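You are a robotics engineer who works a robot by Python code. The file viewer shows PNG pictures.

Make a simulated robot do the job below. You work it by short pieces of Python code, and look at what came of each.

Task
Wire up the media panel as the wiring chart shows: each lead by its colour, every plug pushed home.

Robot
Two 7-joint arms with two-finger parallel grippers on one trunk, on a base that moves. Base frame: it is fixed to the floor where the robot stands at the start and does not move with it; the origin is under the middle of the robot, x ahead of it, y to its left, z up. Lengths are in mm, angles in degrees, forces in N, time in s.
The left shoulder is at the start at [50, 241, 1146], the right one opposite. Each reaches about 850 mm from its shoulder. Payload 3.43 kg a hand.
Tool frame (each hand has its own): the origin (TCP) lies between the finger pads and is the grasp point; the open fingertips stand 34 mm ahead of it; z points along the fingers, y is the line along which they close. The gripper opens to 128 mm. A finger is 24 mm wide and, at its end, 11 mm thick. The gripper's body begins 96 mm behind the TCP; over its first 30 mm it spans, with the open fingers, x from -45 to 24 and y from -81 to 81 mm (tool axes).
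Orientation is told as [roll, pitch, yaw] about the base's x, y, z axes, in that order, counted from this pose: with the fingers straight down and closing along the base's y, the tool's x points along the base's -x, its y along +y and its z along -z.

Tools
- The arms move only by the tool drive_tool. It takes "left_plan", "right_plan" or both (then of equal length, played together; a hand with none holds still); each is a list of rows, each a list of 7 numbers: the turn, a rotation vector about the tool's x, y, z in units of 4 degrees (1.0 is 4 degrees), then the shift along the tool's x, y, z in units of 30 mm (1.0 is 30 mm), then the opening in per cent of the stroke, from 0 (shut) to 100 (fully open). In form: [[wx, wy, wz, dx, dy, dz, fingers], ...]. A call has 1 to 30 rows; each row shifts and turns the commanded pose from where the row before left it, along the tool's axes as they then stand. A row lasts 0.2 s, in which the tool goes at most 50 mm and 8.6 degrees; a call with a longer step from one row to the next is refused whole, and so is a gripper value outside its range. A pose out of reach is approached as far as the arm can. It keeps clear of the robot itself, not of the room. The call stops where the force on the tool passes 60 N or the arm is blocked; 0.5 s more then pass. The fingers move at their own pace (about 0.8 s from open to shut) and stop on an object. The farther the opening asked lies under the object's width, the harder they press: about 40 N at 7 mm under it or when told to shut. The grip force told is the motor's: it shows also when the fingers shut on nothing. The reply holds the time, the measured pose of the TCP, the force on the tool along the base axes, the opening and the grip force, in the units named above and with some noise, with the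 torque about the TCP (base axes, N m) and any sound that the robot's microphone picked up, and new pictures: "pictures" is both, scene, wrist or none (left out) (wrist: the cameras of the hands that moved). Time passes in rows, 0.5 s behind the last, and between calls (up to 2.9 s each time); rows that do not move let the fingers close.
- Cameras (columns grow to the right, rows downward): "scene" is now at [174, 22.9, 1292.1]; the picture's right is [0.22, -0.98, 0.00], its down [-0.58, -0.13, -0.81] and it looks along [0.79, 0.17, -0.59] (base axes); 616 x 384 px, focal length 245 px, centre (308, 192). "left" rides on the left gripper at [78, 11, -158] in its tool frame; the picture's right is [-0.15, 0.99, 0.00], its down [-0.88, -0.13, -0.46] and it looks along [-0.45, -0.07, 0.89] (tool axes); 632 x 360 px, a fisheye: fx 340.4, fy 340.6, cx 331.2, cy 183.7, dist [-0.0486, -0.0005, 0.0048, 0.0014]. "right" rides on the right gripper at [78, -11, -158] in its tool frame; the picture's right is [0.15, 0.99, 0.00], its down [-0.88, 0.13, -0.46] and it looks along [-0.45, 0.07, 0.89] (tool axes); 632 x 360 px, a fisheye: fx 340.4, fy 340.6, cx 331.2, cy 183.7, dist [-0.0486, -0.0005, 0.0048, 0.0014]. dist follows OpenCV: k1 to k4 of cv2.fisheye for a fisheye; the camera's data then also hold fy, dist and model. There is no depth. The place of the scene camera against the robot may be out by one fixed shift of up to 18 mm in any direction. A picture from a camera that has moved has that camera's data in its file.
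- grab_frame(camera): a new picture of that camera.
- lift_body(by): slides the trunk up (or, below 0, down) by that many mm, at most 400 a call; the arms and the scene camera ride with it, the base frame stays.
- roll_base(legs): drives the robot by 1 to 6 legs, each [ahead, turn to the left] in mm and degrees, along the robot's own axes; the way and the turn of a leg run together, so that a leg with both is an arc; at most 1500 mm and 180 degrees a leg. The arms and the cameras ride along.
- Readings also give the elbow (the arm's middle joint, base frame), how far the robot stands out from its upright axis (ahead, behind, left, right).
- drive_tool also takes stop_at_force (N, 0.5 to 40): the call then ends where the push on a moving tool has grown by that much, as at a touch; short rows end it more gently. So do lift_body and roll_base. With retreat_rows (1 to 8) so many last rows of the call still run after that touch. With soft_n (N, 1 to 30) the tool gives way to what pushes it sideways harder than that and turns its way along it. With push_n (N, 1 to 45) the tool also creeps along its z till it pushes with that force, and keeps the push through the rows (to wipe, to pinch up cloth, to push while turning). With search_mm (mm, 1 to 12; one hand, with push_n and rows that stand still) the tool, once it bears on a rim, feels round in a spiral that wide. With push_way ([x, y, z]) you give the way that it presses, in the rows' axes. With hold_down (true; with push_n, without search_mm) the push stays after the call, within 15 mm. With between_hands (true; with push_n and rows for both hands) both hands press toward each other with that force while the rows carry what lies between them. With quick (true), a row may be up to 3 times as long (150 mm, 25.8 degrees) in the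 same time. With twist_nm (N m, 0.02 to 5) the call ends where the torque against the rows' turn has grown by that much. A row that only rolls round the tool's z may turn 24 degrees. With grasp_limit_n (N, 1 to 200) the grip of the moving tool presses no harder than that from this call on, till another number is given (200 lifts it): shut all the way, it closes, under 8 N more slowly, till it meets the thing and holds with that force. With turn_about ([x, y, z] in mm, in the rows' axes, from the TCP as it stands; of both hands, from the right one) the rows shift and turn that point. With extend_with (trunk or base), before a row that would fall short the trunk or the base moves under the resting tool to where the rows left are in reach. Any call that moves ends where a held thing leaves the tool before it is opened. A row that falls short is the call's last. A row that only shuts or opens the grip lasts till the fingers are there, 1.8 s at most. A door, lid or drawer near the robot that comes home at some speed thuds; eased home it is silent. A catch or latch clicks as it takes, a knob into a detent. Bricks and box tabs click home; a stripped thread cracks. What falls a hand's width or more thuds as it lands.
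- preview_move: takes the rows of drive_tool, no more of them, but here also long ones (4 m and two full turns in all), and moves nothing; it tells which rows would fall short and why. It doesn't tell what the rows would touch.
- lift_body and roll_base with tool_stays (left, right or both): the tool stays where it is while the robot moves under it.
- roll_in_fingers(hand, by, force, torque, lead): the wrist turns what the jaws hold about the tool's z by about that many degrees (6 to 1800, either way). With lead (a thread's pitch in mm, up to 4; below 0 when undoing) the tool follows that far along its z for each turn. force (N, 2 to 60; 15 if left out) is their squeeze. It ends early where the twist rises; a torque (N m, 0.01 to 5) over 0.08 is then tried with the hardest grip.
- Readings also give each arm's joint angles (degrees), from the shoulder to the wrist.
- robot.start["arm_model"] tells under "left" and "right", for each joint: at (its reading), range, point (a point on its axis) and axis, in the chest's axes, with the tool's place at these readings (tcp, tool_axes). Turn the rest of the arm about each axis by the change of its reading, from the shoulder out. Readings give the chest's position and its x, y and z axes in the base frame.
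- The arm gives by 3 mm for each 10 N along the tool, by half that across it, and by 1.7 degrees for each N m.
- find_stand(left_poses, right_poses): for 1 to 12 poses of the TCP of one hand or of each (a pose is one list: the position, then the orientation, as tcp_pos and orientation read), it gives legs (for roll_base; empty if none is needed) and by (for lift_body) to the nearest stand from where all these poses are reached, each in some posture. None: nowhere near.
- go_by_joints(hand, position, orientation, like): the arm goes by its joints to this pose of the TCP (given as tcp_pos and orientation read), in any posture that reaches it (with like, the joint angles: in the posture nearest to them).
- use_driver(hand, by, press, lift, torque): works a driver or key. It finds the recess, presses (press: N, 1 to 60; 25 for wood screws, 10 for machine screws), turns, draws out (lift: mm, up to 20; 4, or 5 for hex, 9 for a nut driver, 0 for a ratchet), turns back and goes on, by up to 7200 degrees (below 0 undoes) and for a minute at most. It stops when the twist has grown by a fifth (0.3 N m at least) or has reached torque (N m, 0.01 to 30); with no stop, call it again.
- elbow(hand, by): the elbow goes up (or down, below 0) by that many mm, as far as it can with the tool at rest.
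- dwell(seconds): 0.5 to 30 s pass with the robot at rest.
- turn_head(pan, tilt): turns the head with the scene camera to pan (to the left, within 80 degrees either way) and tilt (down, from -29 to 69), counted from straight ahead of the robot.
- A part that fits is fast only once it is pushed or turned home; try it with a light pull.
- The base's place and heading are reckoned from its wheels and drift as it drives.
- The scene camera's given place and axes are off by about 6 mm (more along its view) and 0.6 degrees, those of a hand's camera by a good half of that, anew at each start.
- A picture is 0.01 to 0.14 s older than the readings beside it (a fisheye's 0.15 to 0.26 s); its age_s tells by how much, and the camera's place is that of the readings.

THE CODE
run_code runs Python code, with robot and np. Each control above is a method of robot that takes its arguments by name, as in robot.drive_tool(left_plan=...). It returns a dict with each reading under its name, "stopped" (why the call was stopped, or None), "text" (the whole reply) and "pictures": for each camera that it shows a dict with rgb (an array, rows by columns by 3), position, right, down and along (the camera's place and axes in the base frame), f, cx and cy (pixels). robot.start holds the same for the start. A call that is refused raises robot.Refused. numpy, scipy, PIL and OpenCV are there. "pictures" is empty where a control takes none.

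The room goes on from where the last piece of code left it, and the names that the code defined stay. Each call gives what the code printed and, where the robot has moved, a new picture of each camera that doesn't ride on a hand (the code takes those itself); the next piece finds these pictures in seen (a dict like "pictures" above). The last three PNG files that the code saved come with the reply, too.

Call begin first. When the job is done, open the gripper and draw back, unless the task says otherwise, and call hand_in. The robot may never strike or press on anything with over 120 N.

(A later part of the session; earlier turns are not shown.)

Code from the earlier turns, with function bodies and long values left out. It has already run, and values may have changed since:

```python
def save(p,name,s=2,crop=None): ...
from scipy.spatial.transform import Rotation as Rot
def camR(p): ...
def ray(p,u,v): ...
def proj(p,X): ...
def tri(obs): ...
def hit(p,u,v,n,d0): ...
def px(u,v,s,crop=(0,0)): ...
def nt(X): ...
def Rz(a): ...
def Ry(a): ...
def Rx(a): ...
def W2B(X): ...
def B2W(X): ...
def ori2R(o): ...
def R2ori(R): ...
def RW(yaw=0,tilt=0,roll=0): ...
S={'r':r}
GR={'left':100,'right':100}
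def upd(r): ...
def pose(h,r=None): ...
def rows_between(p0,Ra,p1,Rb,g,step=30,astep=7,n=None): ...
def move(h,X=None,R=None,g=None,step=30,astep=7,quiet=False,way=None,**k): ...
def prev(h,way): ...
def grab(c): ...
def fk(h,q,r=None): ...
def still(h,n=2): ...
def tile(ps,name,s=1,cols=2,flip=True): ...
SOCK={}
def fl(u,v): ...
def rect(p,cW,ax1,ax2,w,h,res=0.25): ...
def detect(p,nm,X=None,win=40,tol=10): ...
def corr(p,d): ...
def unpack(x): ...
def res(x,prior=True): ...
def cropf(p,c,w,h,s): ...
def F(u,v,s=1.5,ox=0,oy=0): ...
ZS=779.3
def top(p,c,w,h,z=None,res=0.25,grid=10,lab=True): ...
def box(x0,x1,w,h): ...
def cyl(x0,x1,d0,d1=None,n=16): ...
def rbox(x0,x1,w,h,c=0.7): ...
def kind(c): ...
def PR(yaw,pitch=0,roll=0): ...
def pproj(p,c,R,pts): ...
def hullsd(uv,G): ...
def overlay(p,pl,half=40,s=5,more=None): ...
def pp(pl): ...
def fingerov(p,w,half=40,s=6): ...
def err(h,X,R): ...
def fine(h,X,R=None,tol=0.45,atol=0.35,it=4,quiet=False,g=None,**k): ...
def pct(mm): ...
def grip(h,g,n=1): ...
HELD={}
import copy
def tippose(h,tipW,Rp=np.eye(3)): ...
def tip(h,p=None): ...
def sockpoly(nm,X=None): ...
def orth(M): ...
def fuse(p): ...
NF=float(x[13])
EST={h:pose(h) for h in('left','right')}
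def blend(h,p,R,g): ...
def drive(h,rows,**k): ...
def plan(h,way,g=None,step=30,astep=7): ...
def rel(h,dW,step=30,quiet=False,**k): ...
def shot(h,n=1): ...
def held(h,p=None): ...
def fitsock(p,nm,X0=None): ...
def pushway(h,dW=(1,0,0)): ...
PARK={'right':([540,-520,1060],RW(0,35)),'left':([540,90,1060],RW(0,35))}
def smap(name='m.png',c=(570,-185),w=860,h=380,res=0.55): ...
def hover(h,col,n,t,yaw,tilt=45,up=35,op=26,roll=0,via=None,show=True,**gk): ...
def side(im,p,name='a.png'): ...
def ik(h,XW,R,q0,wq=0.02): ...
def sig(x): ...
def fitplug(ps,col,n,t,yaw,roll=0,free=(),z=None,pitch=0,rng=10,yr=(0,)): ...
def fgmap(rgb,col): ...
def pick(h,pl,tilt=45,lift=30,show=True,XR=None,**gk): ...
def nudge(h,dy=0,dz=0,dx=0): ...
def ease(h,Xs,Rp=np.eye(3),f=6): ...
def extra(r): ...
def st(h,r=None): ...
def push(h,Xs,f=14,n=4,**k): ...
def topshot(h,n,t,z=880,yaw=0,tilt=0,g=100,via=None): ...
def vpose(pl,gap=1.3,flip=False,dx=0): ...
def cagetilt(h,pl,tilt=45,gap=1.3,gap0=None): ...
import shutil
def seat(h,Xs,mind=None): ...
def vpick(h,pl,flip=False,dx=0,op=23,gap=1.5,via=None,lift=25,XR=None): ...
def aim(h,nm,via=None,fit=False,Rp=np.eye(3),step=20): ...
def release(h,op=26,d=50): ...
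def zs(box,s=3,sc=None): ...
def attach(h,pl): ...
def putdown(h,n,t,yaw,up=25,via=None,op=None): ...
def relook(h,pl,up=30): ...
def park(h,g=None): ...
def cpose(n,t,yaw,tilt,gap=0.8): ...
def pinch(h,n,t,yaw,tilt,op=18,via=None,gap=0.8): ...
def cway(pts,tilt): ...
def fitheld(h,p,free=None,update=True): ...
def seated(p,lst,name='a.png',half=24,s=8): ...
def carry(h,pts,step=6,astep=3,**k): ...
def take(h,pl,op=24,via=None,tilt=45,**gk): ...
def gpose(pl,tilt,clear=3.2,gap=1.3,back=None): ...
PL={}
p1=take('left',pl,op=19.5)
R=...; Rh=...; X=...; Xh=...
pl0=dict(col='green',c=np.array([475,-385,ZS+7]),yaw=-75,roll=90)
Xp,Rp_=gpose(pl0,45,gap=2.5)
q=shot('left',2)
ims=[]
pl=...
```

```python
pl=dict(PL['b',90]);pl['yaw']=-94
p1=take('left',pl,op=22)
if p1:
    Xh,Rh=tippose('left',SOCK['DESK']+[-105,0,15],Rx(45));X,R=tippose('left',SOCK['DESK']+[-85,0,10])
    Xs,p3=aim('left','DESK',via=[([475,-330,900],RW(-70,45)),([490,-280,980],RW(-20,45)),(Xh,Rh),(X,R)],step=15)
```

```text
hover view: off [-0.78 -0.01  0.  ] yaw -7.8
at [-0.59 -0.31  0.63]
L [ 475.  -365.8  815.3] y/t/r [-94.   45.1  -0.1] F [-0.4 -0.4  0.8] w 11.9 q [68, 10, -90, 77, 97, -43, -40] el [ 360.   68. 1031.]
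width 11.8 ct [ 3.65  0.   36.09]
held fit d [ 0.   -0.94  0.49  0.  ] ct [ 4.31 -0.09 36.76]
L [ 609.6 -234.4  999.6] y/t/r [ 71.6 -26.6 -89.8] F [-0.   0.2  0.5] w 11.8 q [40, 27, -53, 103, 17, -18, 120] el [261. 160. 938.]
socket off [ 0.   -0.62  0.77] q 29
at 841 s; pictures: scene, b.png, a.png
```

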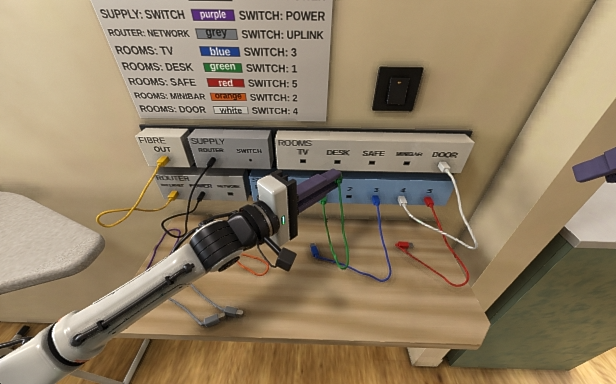

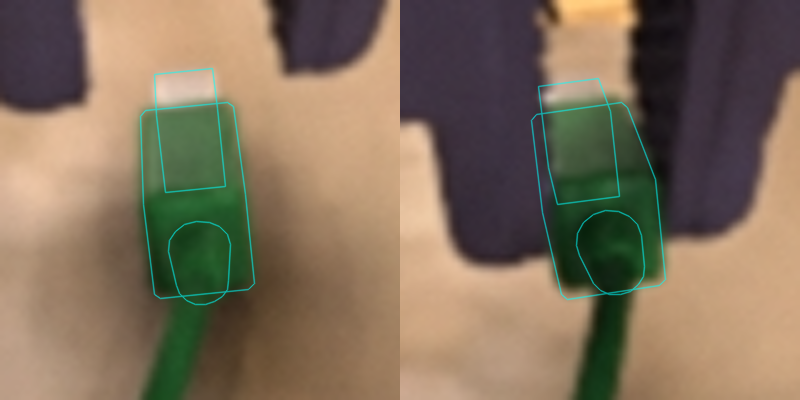

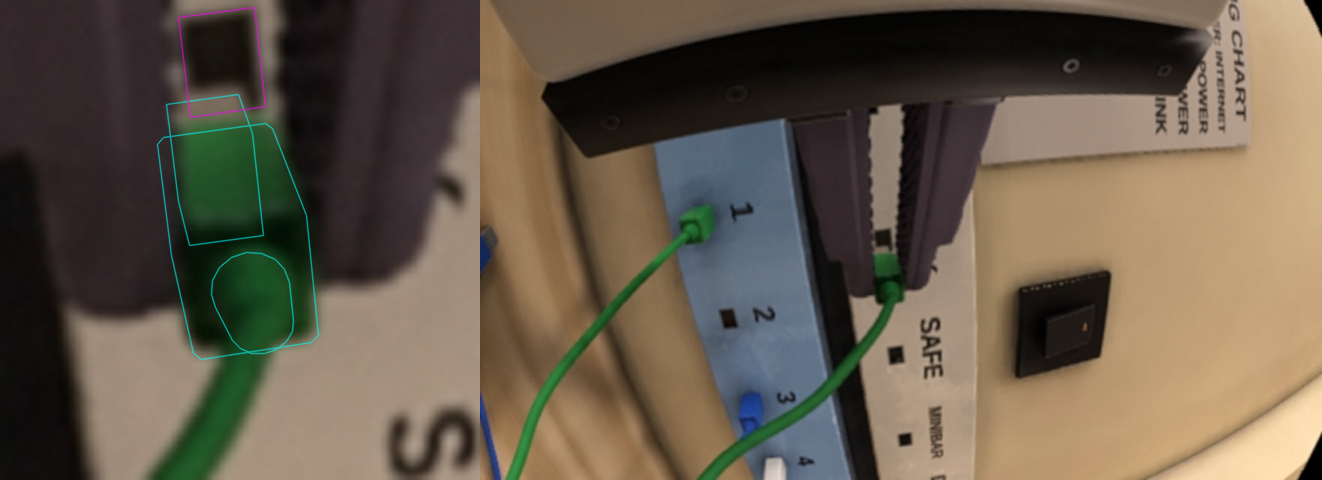

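```python
nudge('left',1.1,0)
ok=seat('left',Xs);print(ok)
if ok:
    release('left')
    move('left',way=[([560,-190,1060],None),([500,-150,1080],RW(0,45,-45)),([470,-100,1080],RW(0,30)),PARK['left']],step=20,astep=5)
    smap()
```

```text
before [-3.43  0.62  0.29]
  >> stopped in row 16 (left hand): the force on the tool changed by as muc
L [ 647.8 -236.5 1005.9] y/t/r [ 89.4 -45.  -89.9] F [-0.5 -0.7 -0.5] w 11.8 q [47, 26, -58, 94, 23, -13, 119] el [288. 155. 963.]
depth [ 8.12 -1.21  0.81]
  >> heard: snap
push 16 depth [13.34 -0.57  0.04] F [-8.51  2.1   0.  ] w 11.8
push 16 depth [13.77 -0.51  0.08] F [-17.07   4.65  -1.3 ] w 11.8
True
L [ 471.9  118.2 1130.1] y/t/r [ 0.6 35.4 -0.1] F [0.3 0.4 0.3] w 25.9 q [103, 73, -67, 122, 86, -94, 47] el [ 166.  322. 1181.]
at 862 s; pictures: scene, m.png
```

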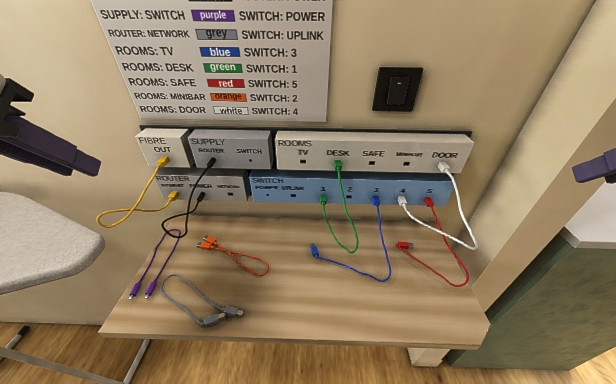

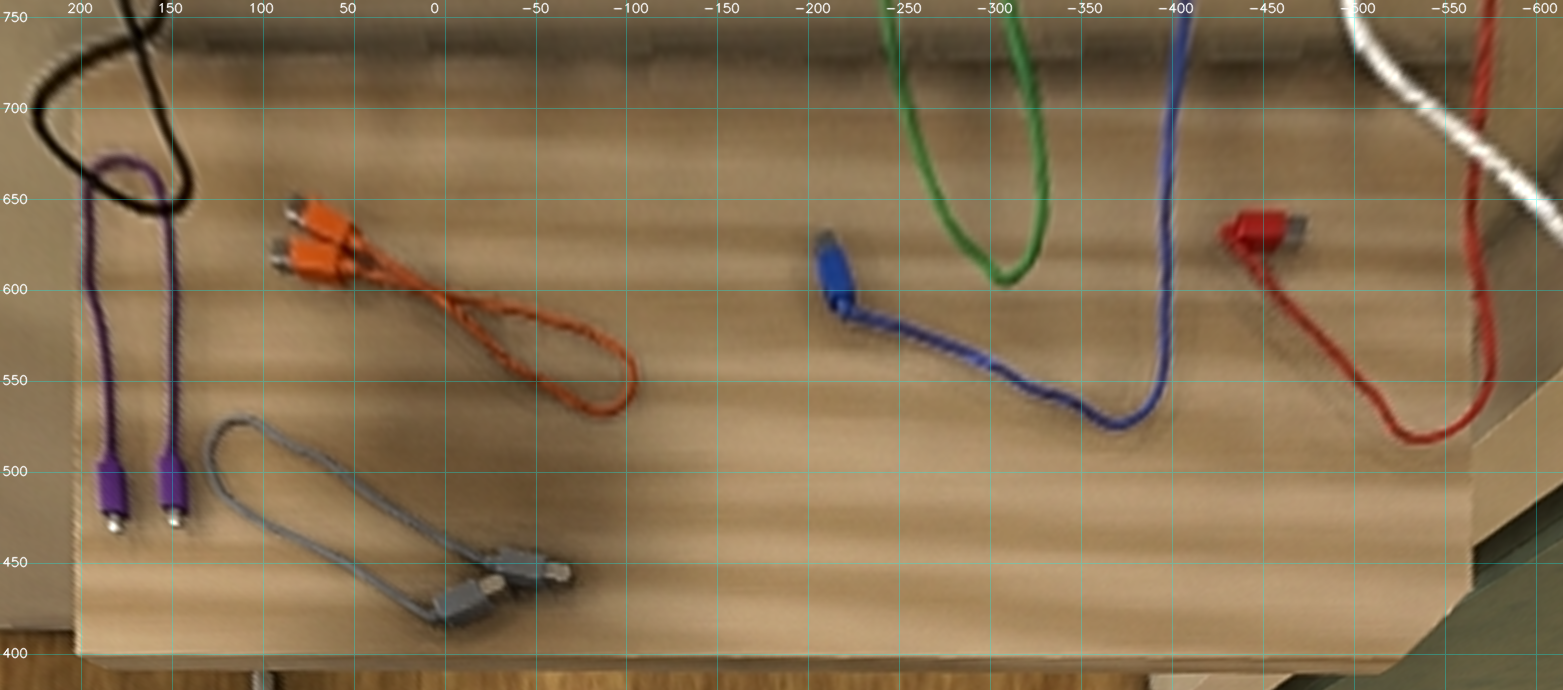

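```python
X,R=cpose(550,-103,-5,25)
move('right',way=[([450,-450,1100],RW(0,35)),([440,-200,1050],RW(0,30)),([470,-110,920],RW(-5,25)),(X+[-25,0,35],R)],g=pct(60))
q=shot('right',2)
side(top(q,(560,-80),110,90,z=ZS+2,res=.2),q)
```

```text
R [ 518.9 -100.8  850.1] y/t/r [-5.  25.  -0.3] F [-0.2 -1.4 -0.2] w 60.1 q [96, -11, -113, 78, 75, -71, 101] el [ 383. -369. 1173.]
at 867 s; pictures: scene, a.png
```

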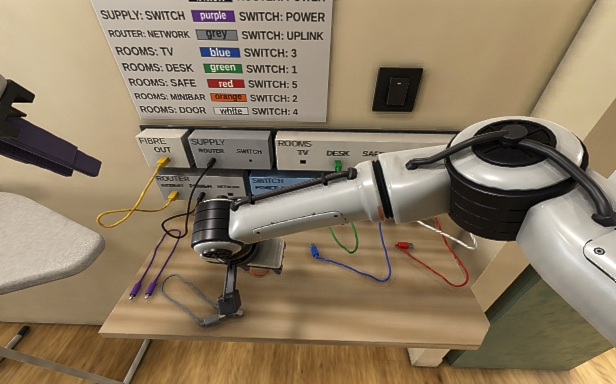

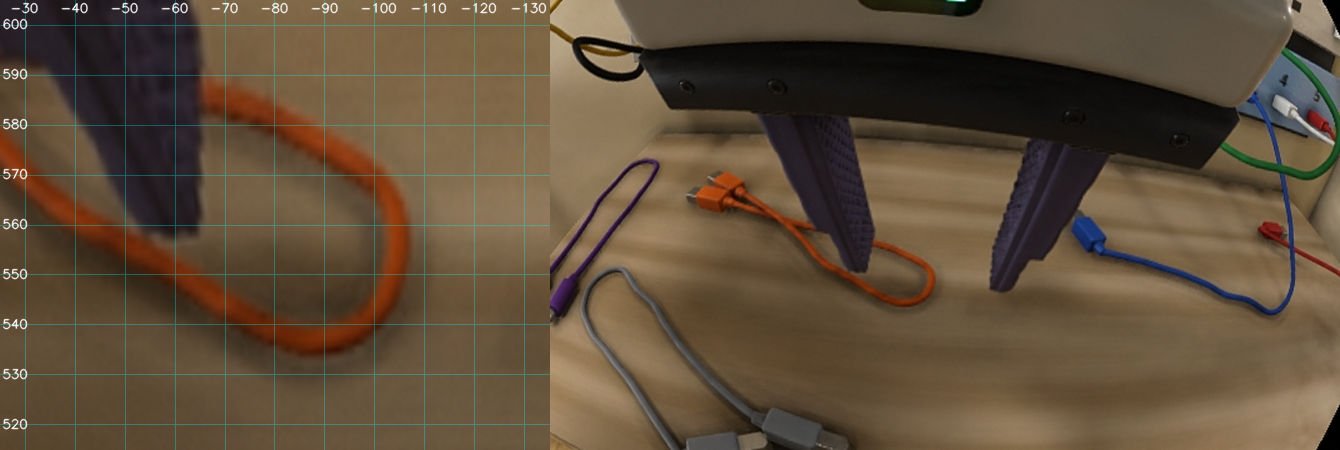

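```python
w=pinch('right',551,-103.5,-12,25)
if 1.2<w<6:
    move('right',way=cway([(535,-120,8,-12),(470,-210,8,-20),(448,-290,8,-15),(445,-350,8,-8),(445,-352,3,-8)],25),step=6,astep=3,stop_at_force=6)
    grip('right',pct(14));rel('right',[0,0,45],step=8,quiet=True)
    move('right',way=[([440,-250,890],RW(20,20)),([470,-170,870],RW(45,15))],g=pct(110))
    q=shot('right',2);side(top(q,(490,-180),140,90,z=ZS+10,res=.2),q)
```

```text
R [ 544.7 -102.2  816.8] y/t/r [-11.7  25.2   0.1] F [0.4 0.4 0. ] w 2.6 q [92, -14, -116, 67, 75, -70, 102] el [ 381. -350. 1146.]
R [ 437.2 -350.6  819.2] y/t/r [-8.1 24.8 -0.1] F [-0.3  0.4  0.1] w 2.3 q [100, 32, -126, 128, 52, -71, 117] el [ 357. -599. 1182.]
R [ 469.2 -169.5  869.7] y/t/r [45.1 15.1  0. ] F [ 0.4  0.4 -0.3] w 110.3 q [102, 12, -112, 101, 86, -58, 47] el [ 390. -495. 1199.]
at 889 s; pictures: scene, a.png
```

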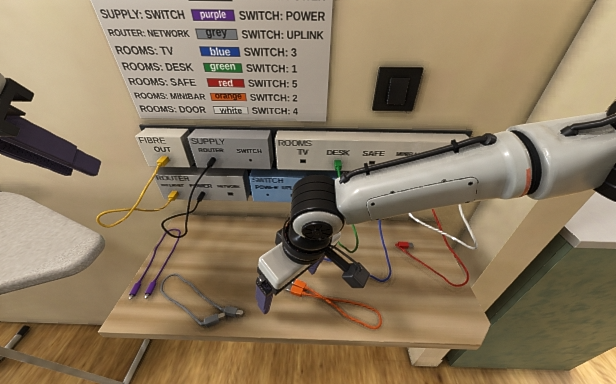

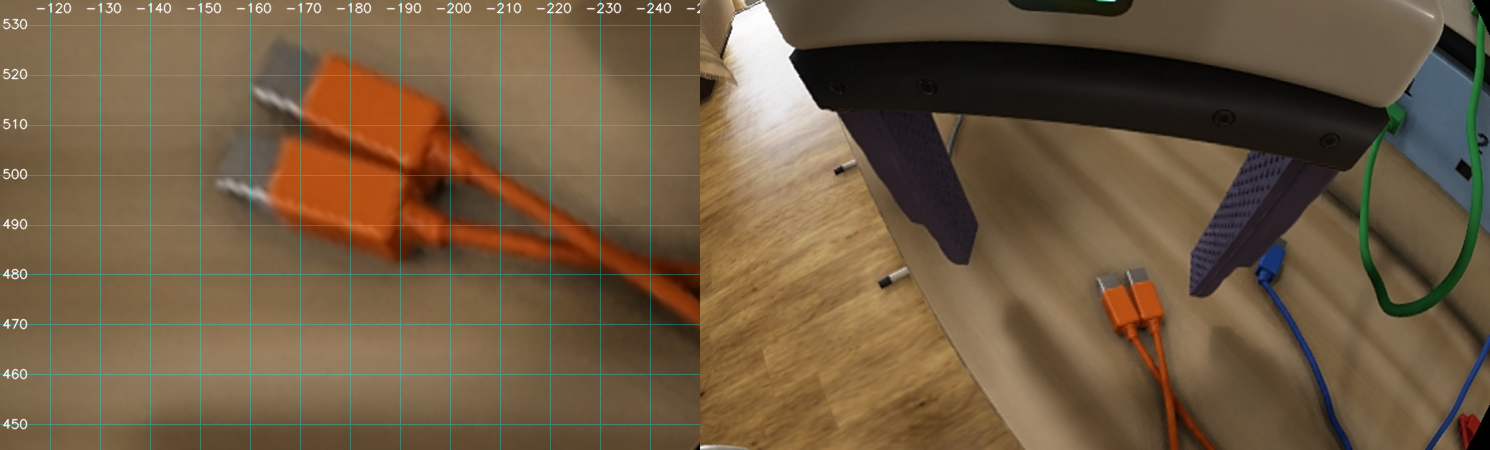

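```python
cA=np.array([512.5,-184,0]);ya=66;nrm=Rz(ya)@[0,-1,0]
X=cA+nrm*5+[0,0,ZS+12.2+34]
R=RW(ya,0)
move('right',X+[0,0,15],R,g=0);grip('right',0)
r=move('right',X+[0,0,-2],R,step=1.5,stop_at_force=1.5)
p,Rr=EST['right'];rows=rows_between(p,Rr,p+W2B(nrm*24),Rr,0,3)
r=drive('right',rows,push_n=2);st('right')
rel('right',[0,0,25],step=6,quiet=True)
move('right',[480,-170,870],RW(55,10),g=pct(110))
q=shot('right',2);side(top(q,(505,-190),140,90,z=ZS+10,res=.2),q)
```

```text
R [ 517.5 -188.   840.2] y/t/r [65.8  0.2  0. ] F [-0.8 -0.9  0.2] w 0.1 q [95, 4, -111, 74, 101, -71, 3] el [ 397. -447. 1170.]
  >> stopped in row 12 (right hand): the force on the tool changed by as mu
R [ 516.6 -185.2  827.4] y/t/r [65.8  0.2 -0.1] F [-0.3 -0.4  0.2] w 0.1 q [93, 3, -112, 73, 100, -70, 3] el [ 393. -446. 1160.]
R [ 540.  -196.7  828.6] y/t/r [65.9 -0.3 -0.2] F [0.6 0.1 2.8] w 0.1 q [92, 3, -111, 67, 100, -72, -2] el [ 397. -442. 1157.]
R [ 479.5 -169.   869.9] y/t/r [55.1 10.   0. ] F [0.4 0.1 0.3] w 109.7 q [100, 10, -110, 93, 94, -63, 28] el [ 391. -483. 1194.]
at 899 s; pictures: scene, a.png
```

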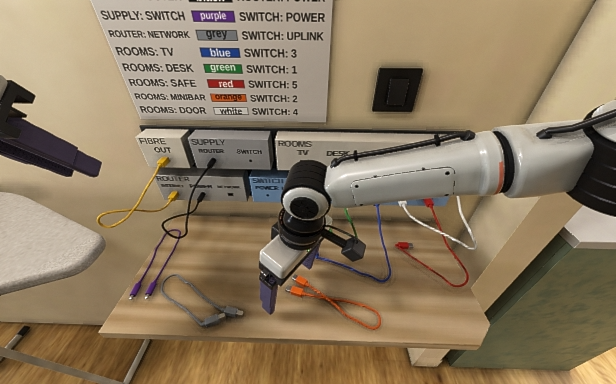

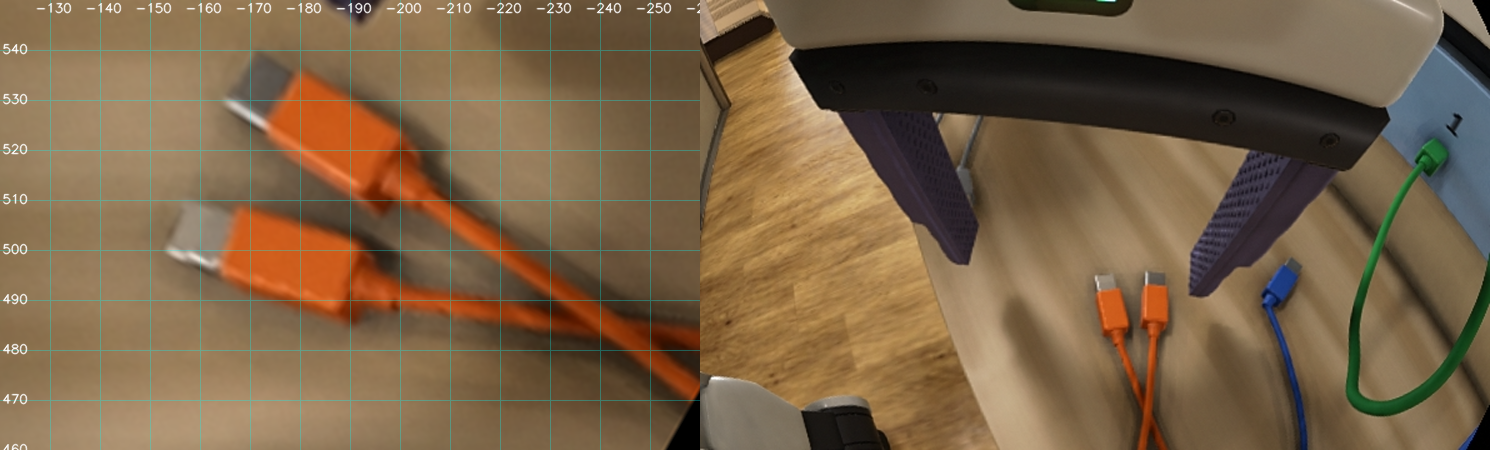

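```python
cA=np.array([523,-187,0]);ya=57;nrm=Rz(ya)@[0,-1,0]
X=cA+nrm*(-2)+[0,0,ZS+12.2+34];R=RW(ya,0)
move('right',X+[0,0,15],R,g=0,quiet=True);grip('right',0)
r=move('right',X+[0,0,-2],R,step=1.5,stop_at_force=1.5,quiet=True)
p,Rr=EST['right'];rows=rows_between(p,Rr,p+W2B(nrm*20),Rr,0,3)
r=drive('right',rows,push_n=2.5)
rel('right',[0,0,25],step=6,quiet=True)
move('right',[495,-180,870],RW(50,10),g=pct(110))
q=shot('right',2)
pl=fitplug(q,'orange',535,-195,52,rng=8,yr=(-10,0,10));pp(pl)
side(overlay(q,pl,45,5),q)
```

```text
>> stopped in row 11 (right hand): the force on the tool changed by as mu
R [ 494.5 -181.7  871.7] y/t/r [50.2  9.9 -0.3] F [0.3 0.4 0. ] w 110.3 q [100, 11, -111, 91, 95, -63, 30] el [ 390. -486. 1194.]
orange [ 534.46 -197.14  785.4 ] yaw 43.5 pitch 0.0 roll 0.0 cost 12.2
at 909 s; pictures: scene, a.png
```

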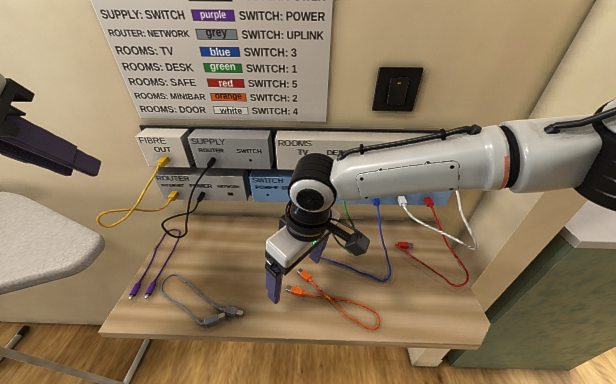

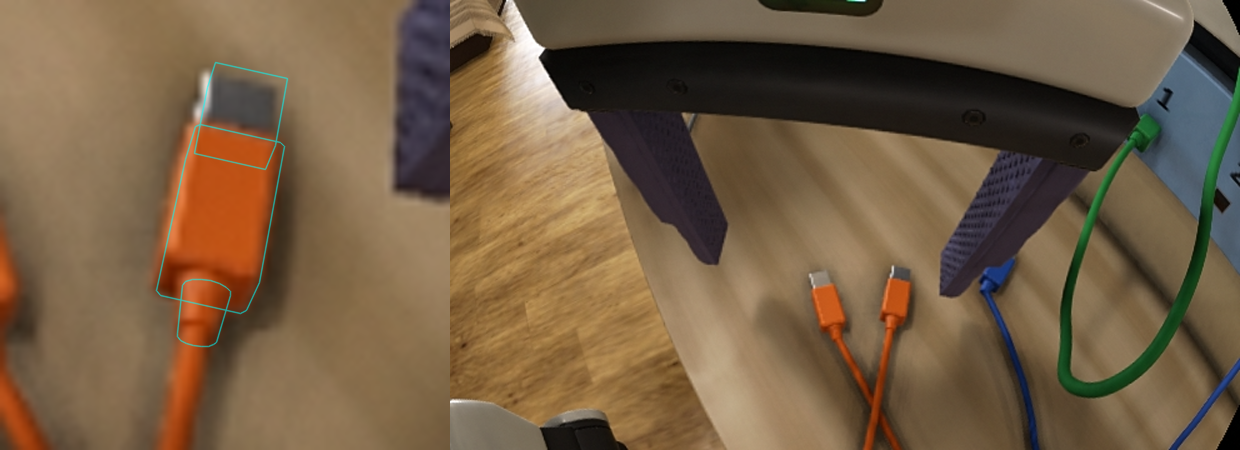

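```python
def trace(p1,pts1,p2,poly2):
    "for points on a cord in view 1, find the 3D point that falls on polyline poly2 in view 2"
    poly=np.array(poly2,float); D=np.vstack([np.linspace(poly[i],poly[i+1],20) for i in range(len(poly)-1)]); out=[]
    for u,v in pts1:
        o,d=ray(p1,u,v); s=np.arange(80,800,1.); X=o+s[:,None]*d; W=B2W(X); ok=(W[:,2]>ZS)&(W[:,0]<NF)&(W[:,0]>400)
        uv=proj(p2,X[ok]); dist=np.linalg.norm(uv[:,None]-D[None],axis=2).min(1); i=dist.argmin(); out.append(W[ok][i]); print(W[ok][i].round(),round(dist[i],1))
    return out
sc0=S['sc']
_=trace(q,[F(1085,388,1.25,450)],sc0,[(345,249),(351,251),(356,247)])
_=trace(q,[F(1160,340,1.25,450),F(1205,240,1.25,450),F(1225,140,1.25,450)],sc0,[(356,247),(355,230),(349,210),(342,190),(339,170)])
_=trace(q,[F(1066,330,1.25,450),F(1085,230,1.25,450)],sc0,[(345,249),(334,238),(327,220),(324,204)])
```

```text
[ 483. -282.  949.] 0.0
[ 494. -286.  962.] 0.1
[ 557. -288.  949.] 0.2
[ 632. -277.  953.] 0.1
[ 554. -277.  868.] 0.3
[ 577. -251.  895.] 0.0
at 909 s; pictures: none, as the robot has not moved
```

```python
move('right',[430,-300,1000],RW(30,30),quiet=True);move('right',[430,-520,1120],RW(0,30),quiet=True)
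move('left',way=[([440,-60,1080],RW(-50,45)),([470,-130,960],RW(-80,55))],g=100)
ql=shot('left',2);sc0=grab('scene')
side(zs((290,150,490,310),3,sc0),ql)
```

```text
L [ 471.2 -130.6  959.8] y/t/r [-79.9  55.1   0.1] F [ 0.7 -0.3 -0.5] w 128.0 q [68, 57, -73, 113, 111, -46, -41] el [ 239.  286. 1085.]
at 917 s; pictures: scene, a.png
```

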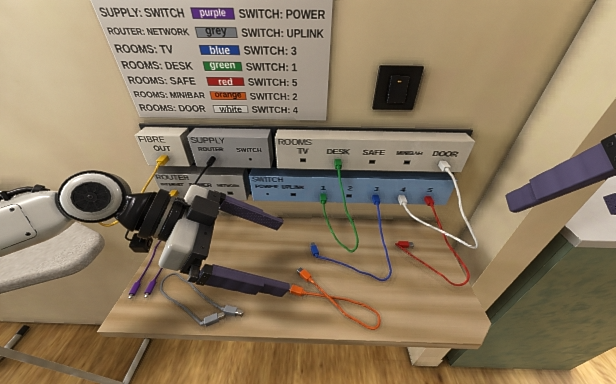

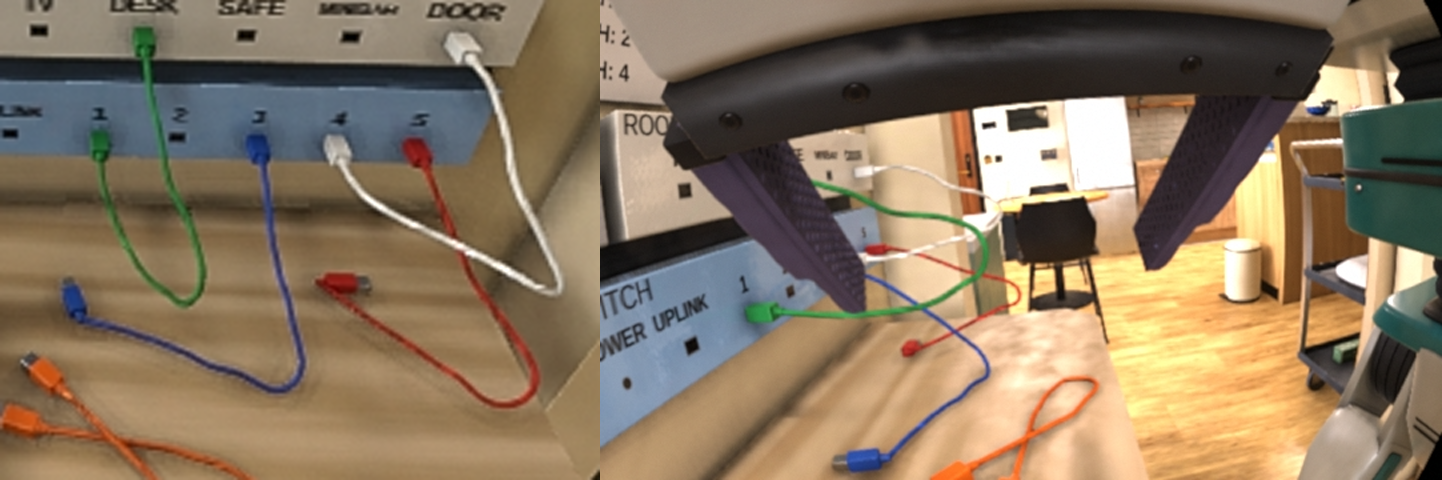

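```python
def Z(u,v): return (290+(u+.5)/3-.5,150+(v+.5)/3-.5)
s_=480/360
up=[F(u,v,s_,600) for u,v in [(815,183),(850,195),(885,212),(940,217),(970,227),(985,250),(978,280),(950,300),(900,312),(840,316),(780,314)]]
_=trace(sc0,[Z(153,120),Z(168,180),Z(197,240),Z(200,285),Z(183,302),Z(150,280),Z(115,220)],ql,up)
wh=[F(u,v,s_,600) for u,v in [(875,170),(910,168),(950,187),(990,197),(1000,212),(980,232),(930,246),(870,258)]]
_=trace(sc0,[Z(505,140),Z(535,230),Z(556,288),Z(480,260),Z(390,215)],ql,wh)
rd=[F(u,v,s_,600) for u,v in [(885,248),(950,266),(1005,280),(1020,292),(1005,307),(960,328),(920,347)]]
_=trace(sc0,[Z(465,260),Z(520,350),Z(510,404),Z(470,390),Z(400,335)],ql,rd)
```

```text
[ 602. -266.  985.] 0.2
[ 566. -275.  963.] 0.7
[ 525. -290.  951.] 0.4
[ 505. -292.  931.] 0.2
[ 515. -285.  902.] 0.3
[ 502. -260.  939.] 0.5
[ 530. -238.  961.] 0.5
[ 588. -496.  985.] 0.2
[ 593. -553.  897.] 0.3
[ 509. -512.  931.] 1.4
[ 512. -459.  951.] 0.2
[ 533. -407.  968.] 0.3
[ 583. -506.  874.] 1.1
[ 525. -530.  845.] 0.5
[ 495. -517.  825.] 2.4
[ 502. -491.  830.] 0.1
[ 567. -472.  804.] 0.1
at 917 s; pictures: none, as the robot has not moved
```

```python
move('left',way=[([440,-60,1080],RW(-50,45)),PARK['left']],g=pct(30),quiet=True)
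pl['yaw']=46;pl['c']+=Rz(46)@[0,0.5,0]
p1=take('right',pl,op=23,via=[([410,-330,1020],RW(20,40)),([440,-260,900],RW(40,45))])
if p1: Xs,p3=aim('right','2',via=[([445,-260,880],RW(30,45)),([430,-340,915],RW(0,45)),([470,-350,932],RW(0,45)),([585,-345,934],RW(0,45))],step=12)
```

```text
>> right hand out of reach, approached as far as the arm can: row 5 (row 5: joint 4 at its end (1 is at the shoulder); short by 10.0 mm and 1.0 degrees)
R [ 420.9 -408.9 1062.3] y/t/r [11.9 35.3  0.7] F [-0.1 -0.9 -0.7] w 22.4 q [134, 66, -108, 144, 86, -75, 69] el [ 200. -728. 1246.]
!! hover not reached
at 921 s; pictures: scene
```

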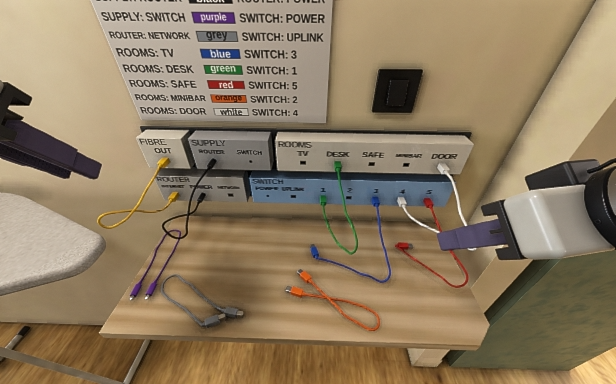

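```python
class Short(Exception): pass
def move(h,X=None,R=None,g=None,step=30,astep=7,quiet=False,way=None,**k):
    way=way or [(X,R)]
    rows=plan(h,way,g,step=60,astep=12)
    if len(rows)>1 and len(rows)<=30:
        t=robot.preview_move(**{h+'_plan':rows})['text']
        if 'every row is in reach' not in t: raise Short(t[:300])
    if g is not None: GR[h]=g
    r=drive(h,plan(h,way,g,step,astep),**k)
    if not quiet: st(h)
    return r
qR=S['r']['right_joint angles']
for X,R in [([445,-260,880],RW(30,45)),([445,-340,915],RW(0,45)),([470,-350,932],RW(0,45)),([450,-300,1030],RW(20,30))]: print(ik('right',X,R,qR))
p1=take('right',pl,op=23,via=[([450,-300,1040],RW(20,25)),([440,-250,920],RW(40,35))])
if p1: Xs,p3=aim('right','2',via=[([445,-260,880],RW(30,45)),([448,-335,900],RW(0,45)),([480,-350,932],RW(0,45)),([585,-345,934],RW(0,45))],step=12)
```

```text
(array([  89.86,   38.32, -115.57,  136.36,   22.98,  -65.71,   90.58]), np.float64(0.019025888892296446))
(array([  98.59,   35.95, -116.65,  142.32,   34.79,  -89.29,  116.01]), np.float64(0.019496601896408))
(array([ 102.54,   39.88, -115.76,  139.78,   38.36,  -84.07,  110.56]), np.float64(0.01719269536779018))
(array([ 123.71,   40.3 , -106.51,  130.78,   84.05,  -68.43,   74.58]), np.float64(0.004092963550967022))
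hover view: off [3.11 2.03 0.  ] yaw -2.3
at [ 0.62 -0.16 -0.19]
R [ 518.2 -211.7  814. ] y/t/r [46.2 45.2  0. ] F [ 0.5  0.1 -1. ] w 13.9 q [84, 32, -117, 110, 25, -36, 72] el [ 360. -596. 1119.]
width 13.9 ct [ 3.9   0.   36.23]
held fit d [0.   0.09 0.39 0.  ] ct [ 3.62  0.94 35.96]
R [ 610.7 -305.2  931.5] y/t/r [-0.1 45.2 -0.2] F [0.3 0.7 0.4] w 13.9 q [90, 31, -100, 108, 42, -76, 88] el [ 367. -589. 1146.]
socket off [ 0.   -0.28  0.12] q 35
at 938 s; pictures: scene, b.png, a.png
```

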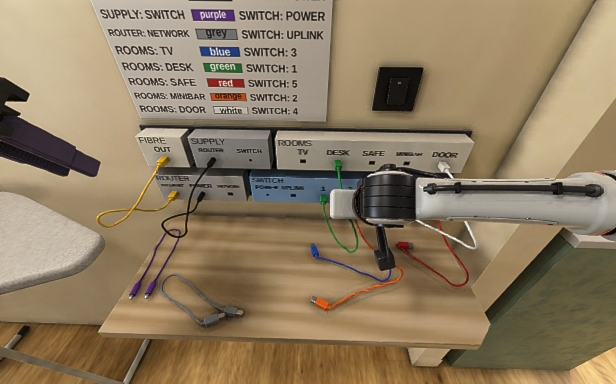

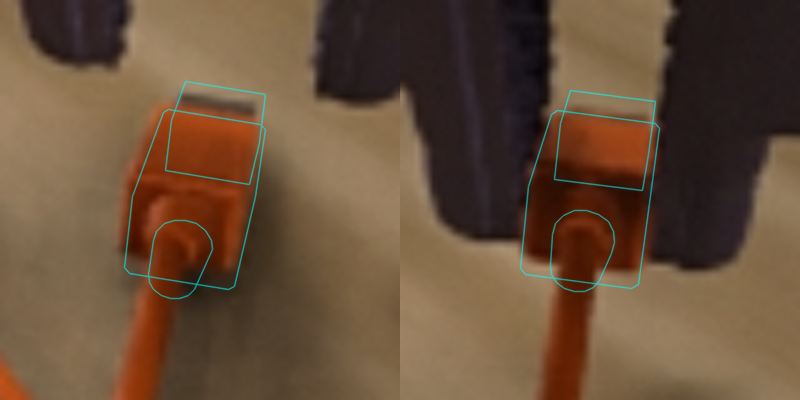

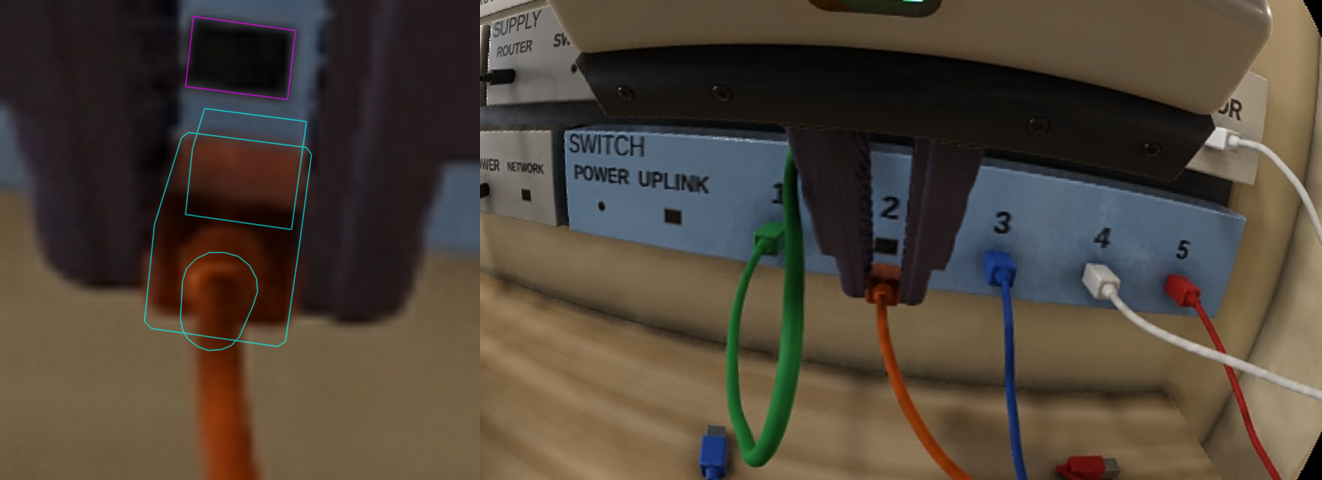

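```python
H0=copy.deepcopy(HELD['right'])
def pitchheld(h,deg,dz=0):
    H=HELD[h]; ax=H['Rt'][:,0]; y=np.array([0,1.,0]); up=np.cross(ax,y)
    H['ct']=H['ct']+up*dz; H['Rt']=Rot.from_rotvec(-y*deg,degrees=True).as_matrix()@H['Rt']
ims=[]
for dg,dz in [(-4,0.8),(-6,0.9),(-8,1.0)]:
    HELD['right']=copy.deepcopy(H0);pitchheld('right',dg,dz);ims.append(overlay(p3,held('right',p3),30,8));print(held('right',p3)['pitch'])
HELD['right']=copy.deepcopy(H0)
tile(ims,'a.png',1,3,flip=False)
```

```text
-3.960908881167927
-5.960900852161252
-7.960892764389224
at 938 s; pictures: a.png
```

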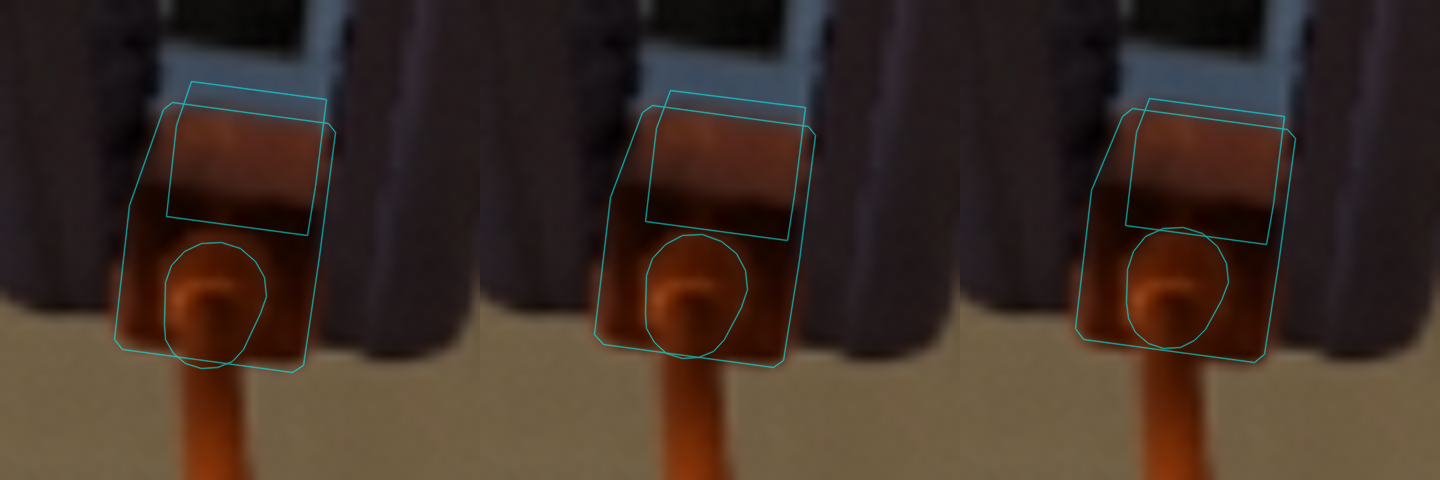

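```python
pitchheld('right',-7,0.9)
Xs,p3=aim('right','2',step=8);shutil.copy('a.png','b.png')
ok=seat('right',Xs);print(ok)
if ok:
    release('right')
    move('right',way=[([560,-330,1060],None),([470,-330,1060],RW(0,25)),([450,-250,1000],RW(30,15)),([455,-215,875],RW(60,5))],g=pct(100),step=20)
    q=shot('right',2);side(top(q,(465,-225),140,90,z=ZS+10,res=.2),q)
```

```text
R [ 604.9 -304.   928.1] y/t/r [-0.  52.   0.1] F [ 0.6  0.2 -0.6] w 13.9 q [89, 32, -103, 112, 31, -77, 95] el [ 364. -592. 1136.]
socket off [ 0.   -0.24  0.39] q 39
before [-3.2  -0.1   0.36]
  >> stopped in row 18 (right hand): the force on the tool changed by as mu
R [ 644.7 -300.7  929.3] y/t/r [ 0.3 51.9  0.2] F [ 0.7  1.6 -1.3] w 13.9 q [90, 29, -103, 103, 33, -71, 92] el [ 368. -580. 1141.]
depth [8.47 0.27 0.52]
  >> heard: snap
push 16 depth [13.98 -0.69 -0.15] F [-13.12  -0.4   -1.  ] w 13.9
push 16 depth [14.1  -0.64 -0.14] F [-16.61  -1.1    0.3 ] w 13.7
True
R [ 456.7 -215.8  875.8] y/t/r [59.8  5.3 -0.1] F [-0.8 -0.  -0.7] w 99.8 q [88, 19, -94, 100, 85, -81, 23] el [ 388. -527. 1136.]
at 960 s; pictures: scene, b.png, a.png
```

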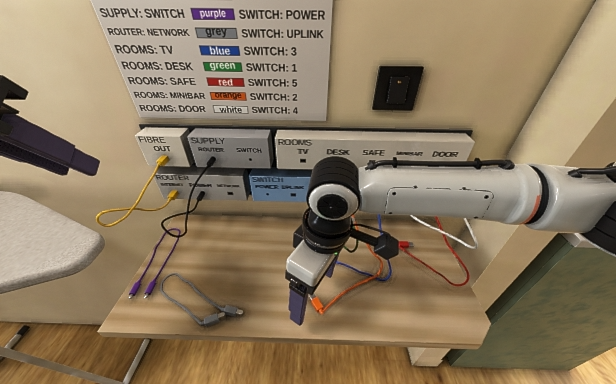

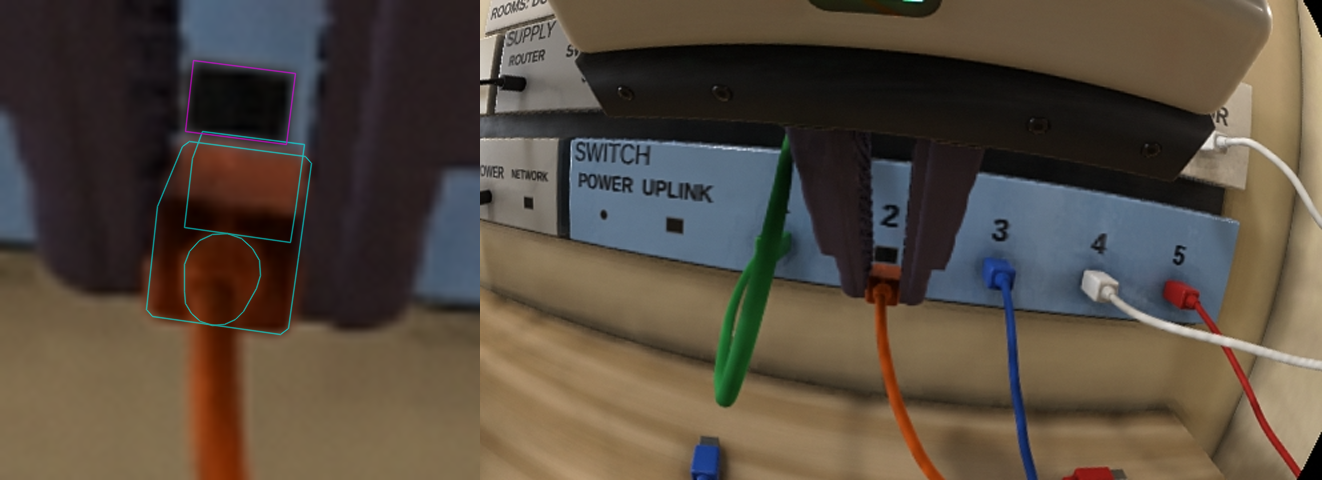

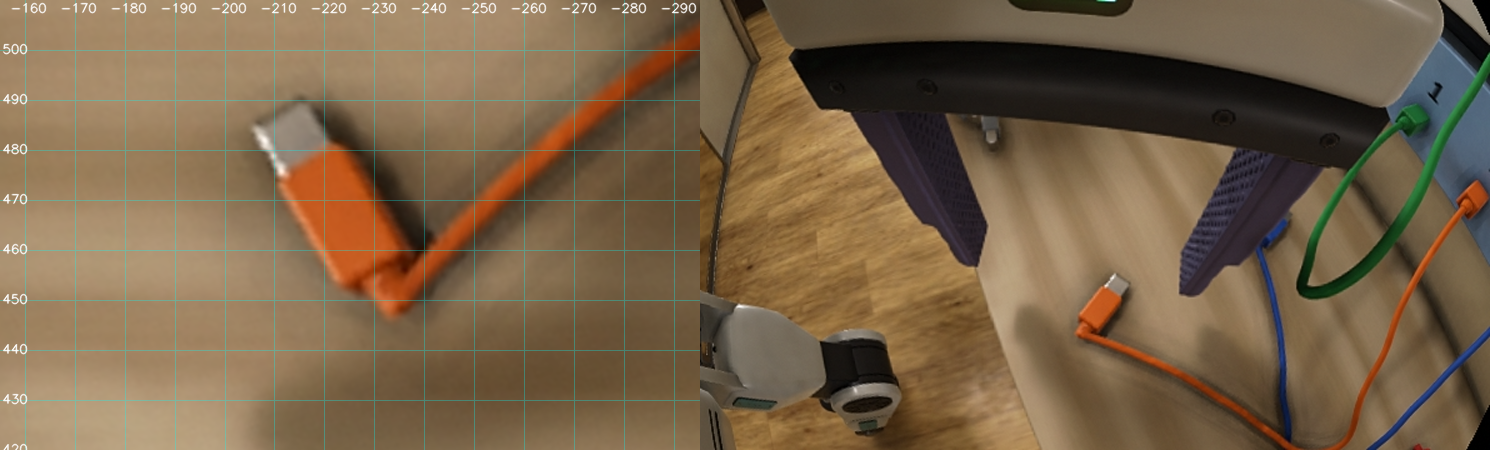

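```python
pl=fitplug(q,'orange',468,-223,32,rng=2);pp(pl)
if abs(pl['yaw']-32)>4: pl['yaw']=32;pl['R']=PR(32)
p1=take('right',pl,op=20)
if p1: Xs,p3=aim('right','MINIBAR',via=[([450,-290,880],RW(20,45)),([470,-360,920],RW(5,40)),([485,-385,1000],RW(0,35)),([530,-410,1045],RW(0,42))],step=15)
```

```text
orange [ 466.56 -224.61  785.4 ] yaw 32.4 pitch 0.0 roll 0.0 cost 100.1
hover view: off [1.09 0.59 0.  ] yaw 0.0
at [-0.7   0.7   0.21]
R [ 446.1 -235.1  814.4] y/t/r [32.7 44.9 -0.1] F [ 0.8 -0.9  0.4] w 13.9 q [64, 38, -101, 128, 14, -66, 76] el [ 321. -623. 1030.]
width 13.9 ct [ 3.7   0.   36.91]
held fit d [ 0.   -0.25  0.47  0.  ] ct [ 3.37  0.6  36.58]
R [ 607.3 -423.9 1032.2] y/t/r [-0.1 45.   0.3] F [-0.1 -0.3 -0.3] w 13.6 q [86, 52, -75, 115, 52, -80, 64] el [ 296. -680. 1140.]
socket off [ 0.   -0.09  0.61] q 49
at 974 s; pictures: scene, b.png, a.png
```

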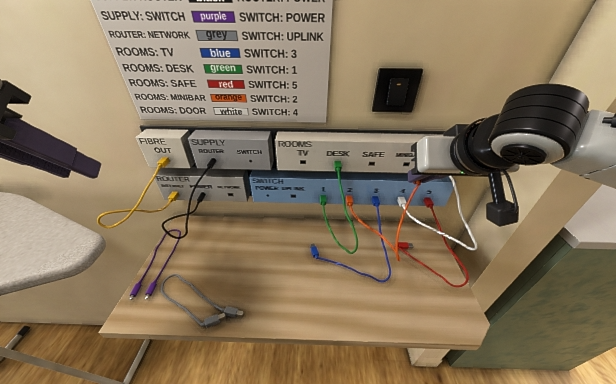

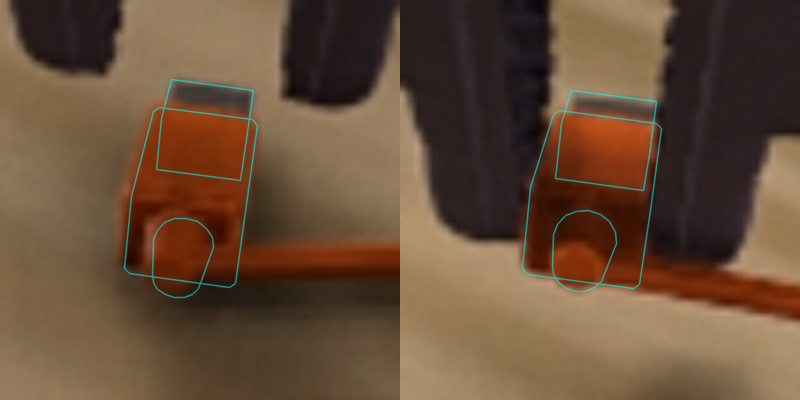

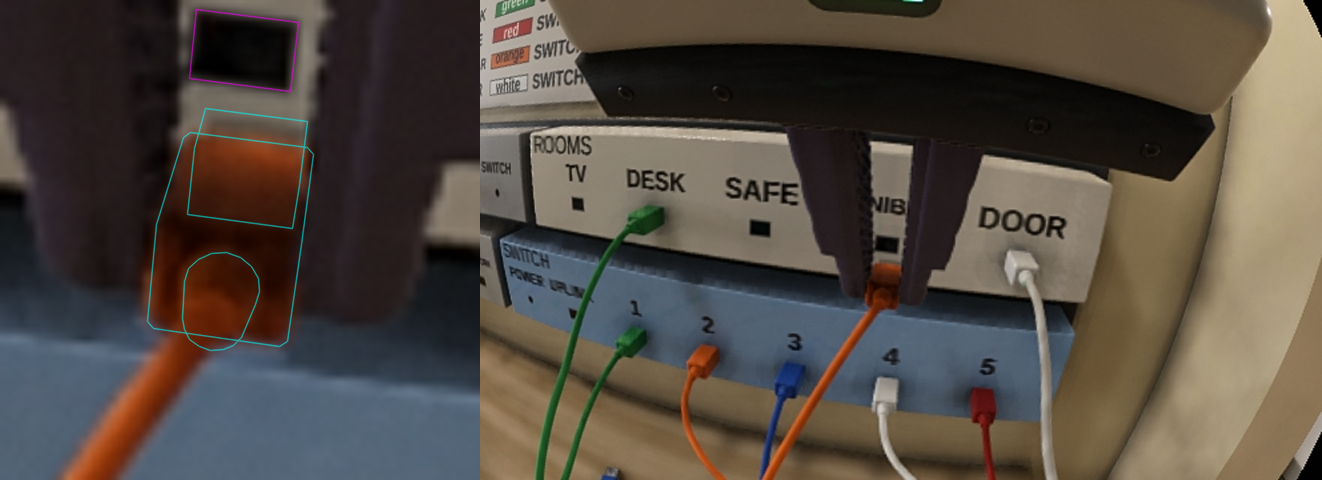

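```python
pitchheld('right',-2,0.2);nudge('right',0.3,0)
ok=seat('right',Xs);print(ok)
if ok:
    release('right')
    move('right',way=[([540,-450,1110],RW(0,40)),([500,-580,1130],RW(0,35))])
    smap()
```

```text
before [-3.61  0.33 -0.27]
  >> stopped in row 14 (right hand): the force on the tool changed by as mu
R [ 644.3 -419.4 1031.7] y/t/r [ 0.4 47.   0.3] F [ 0.5  2.3 -1.1] w 13.6 q [86, 49, -77, 108, 50, -76, 62] el [ 312. -669. 1140.]
depth [ 6.46  1.02 -0.12]
  >> heard: snap
push 16 depth [10.51  0.9  -0.39] F [-9.1   1.69 -1.7 ] w 13.6
push 16 depth [11.69  1.11  0.92] F [-12.9    1.01  -0.3 ] w 13.6
True
R [ 500.8 -577.9 1130.5] y/t/r [ 0.1 34.9  0.2] F [0.2 0.8 1.2] w 25.6 q [96, 78, -61, 117, 84, -94, 39] el [ 173. -751. 1169.]
at 988 s; pictures: scene, m.png
```

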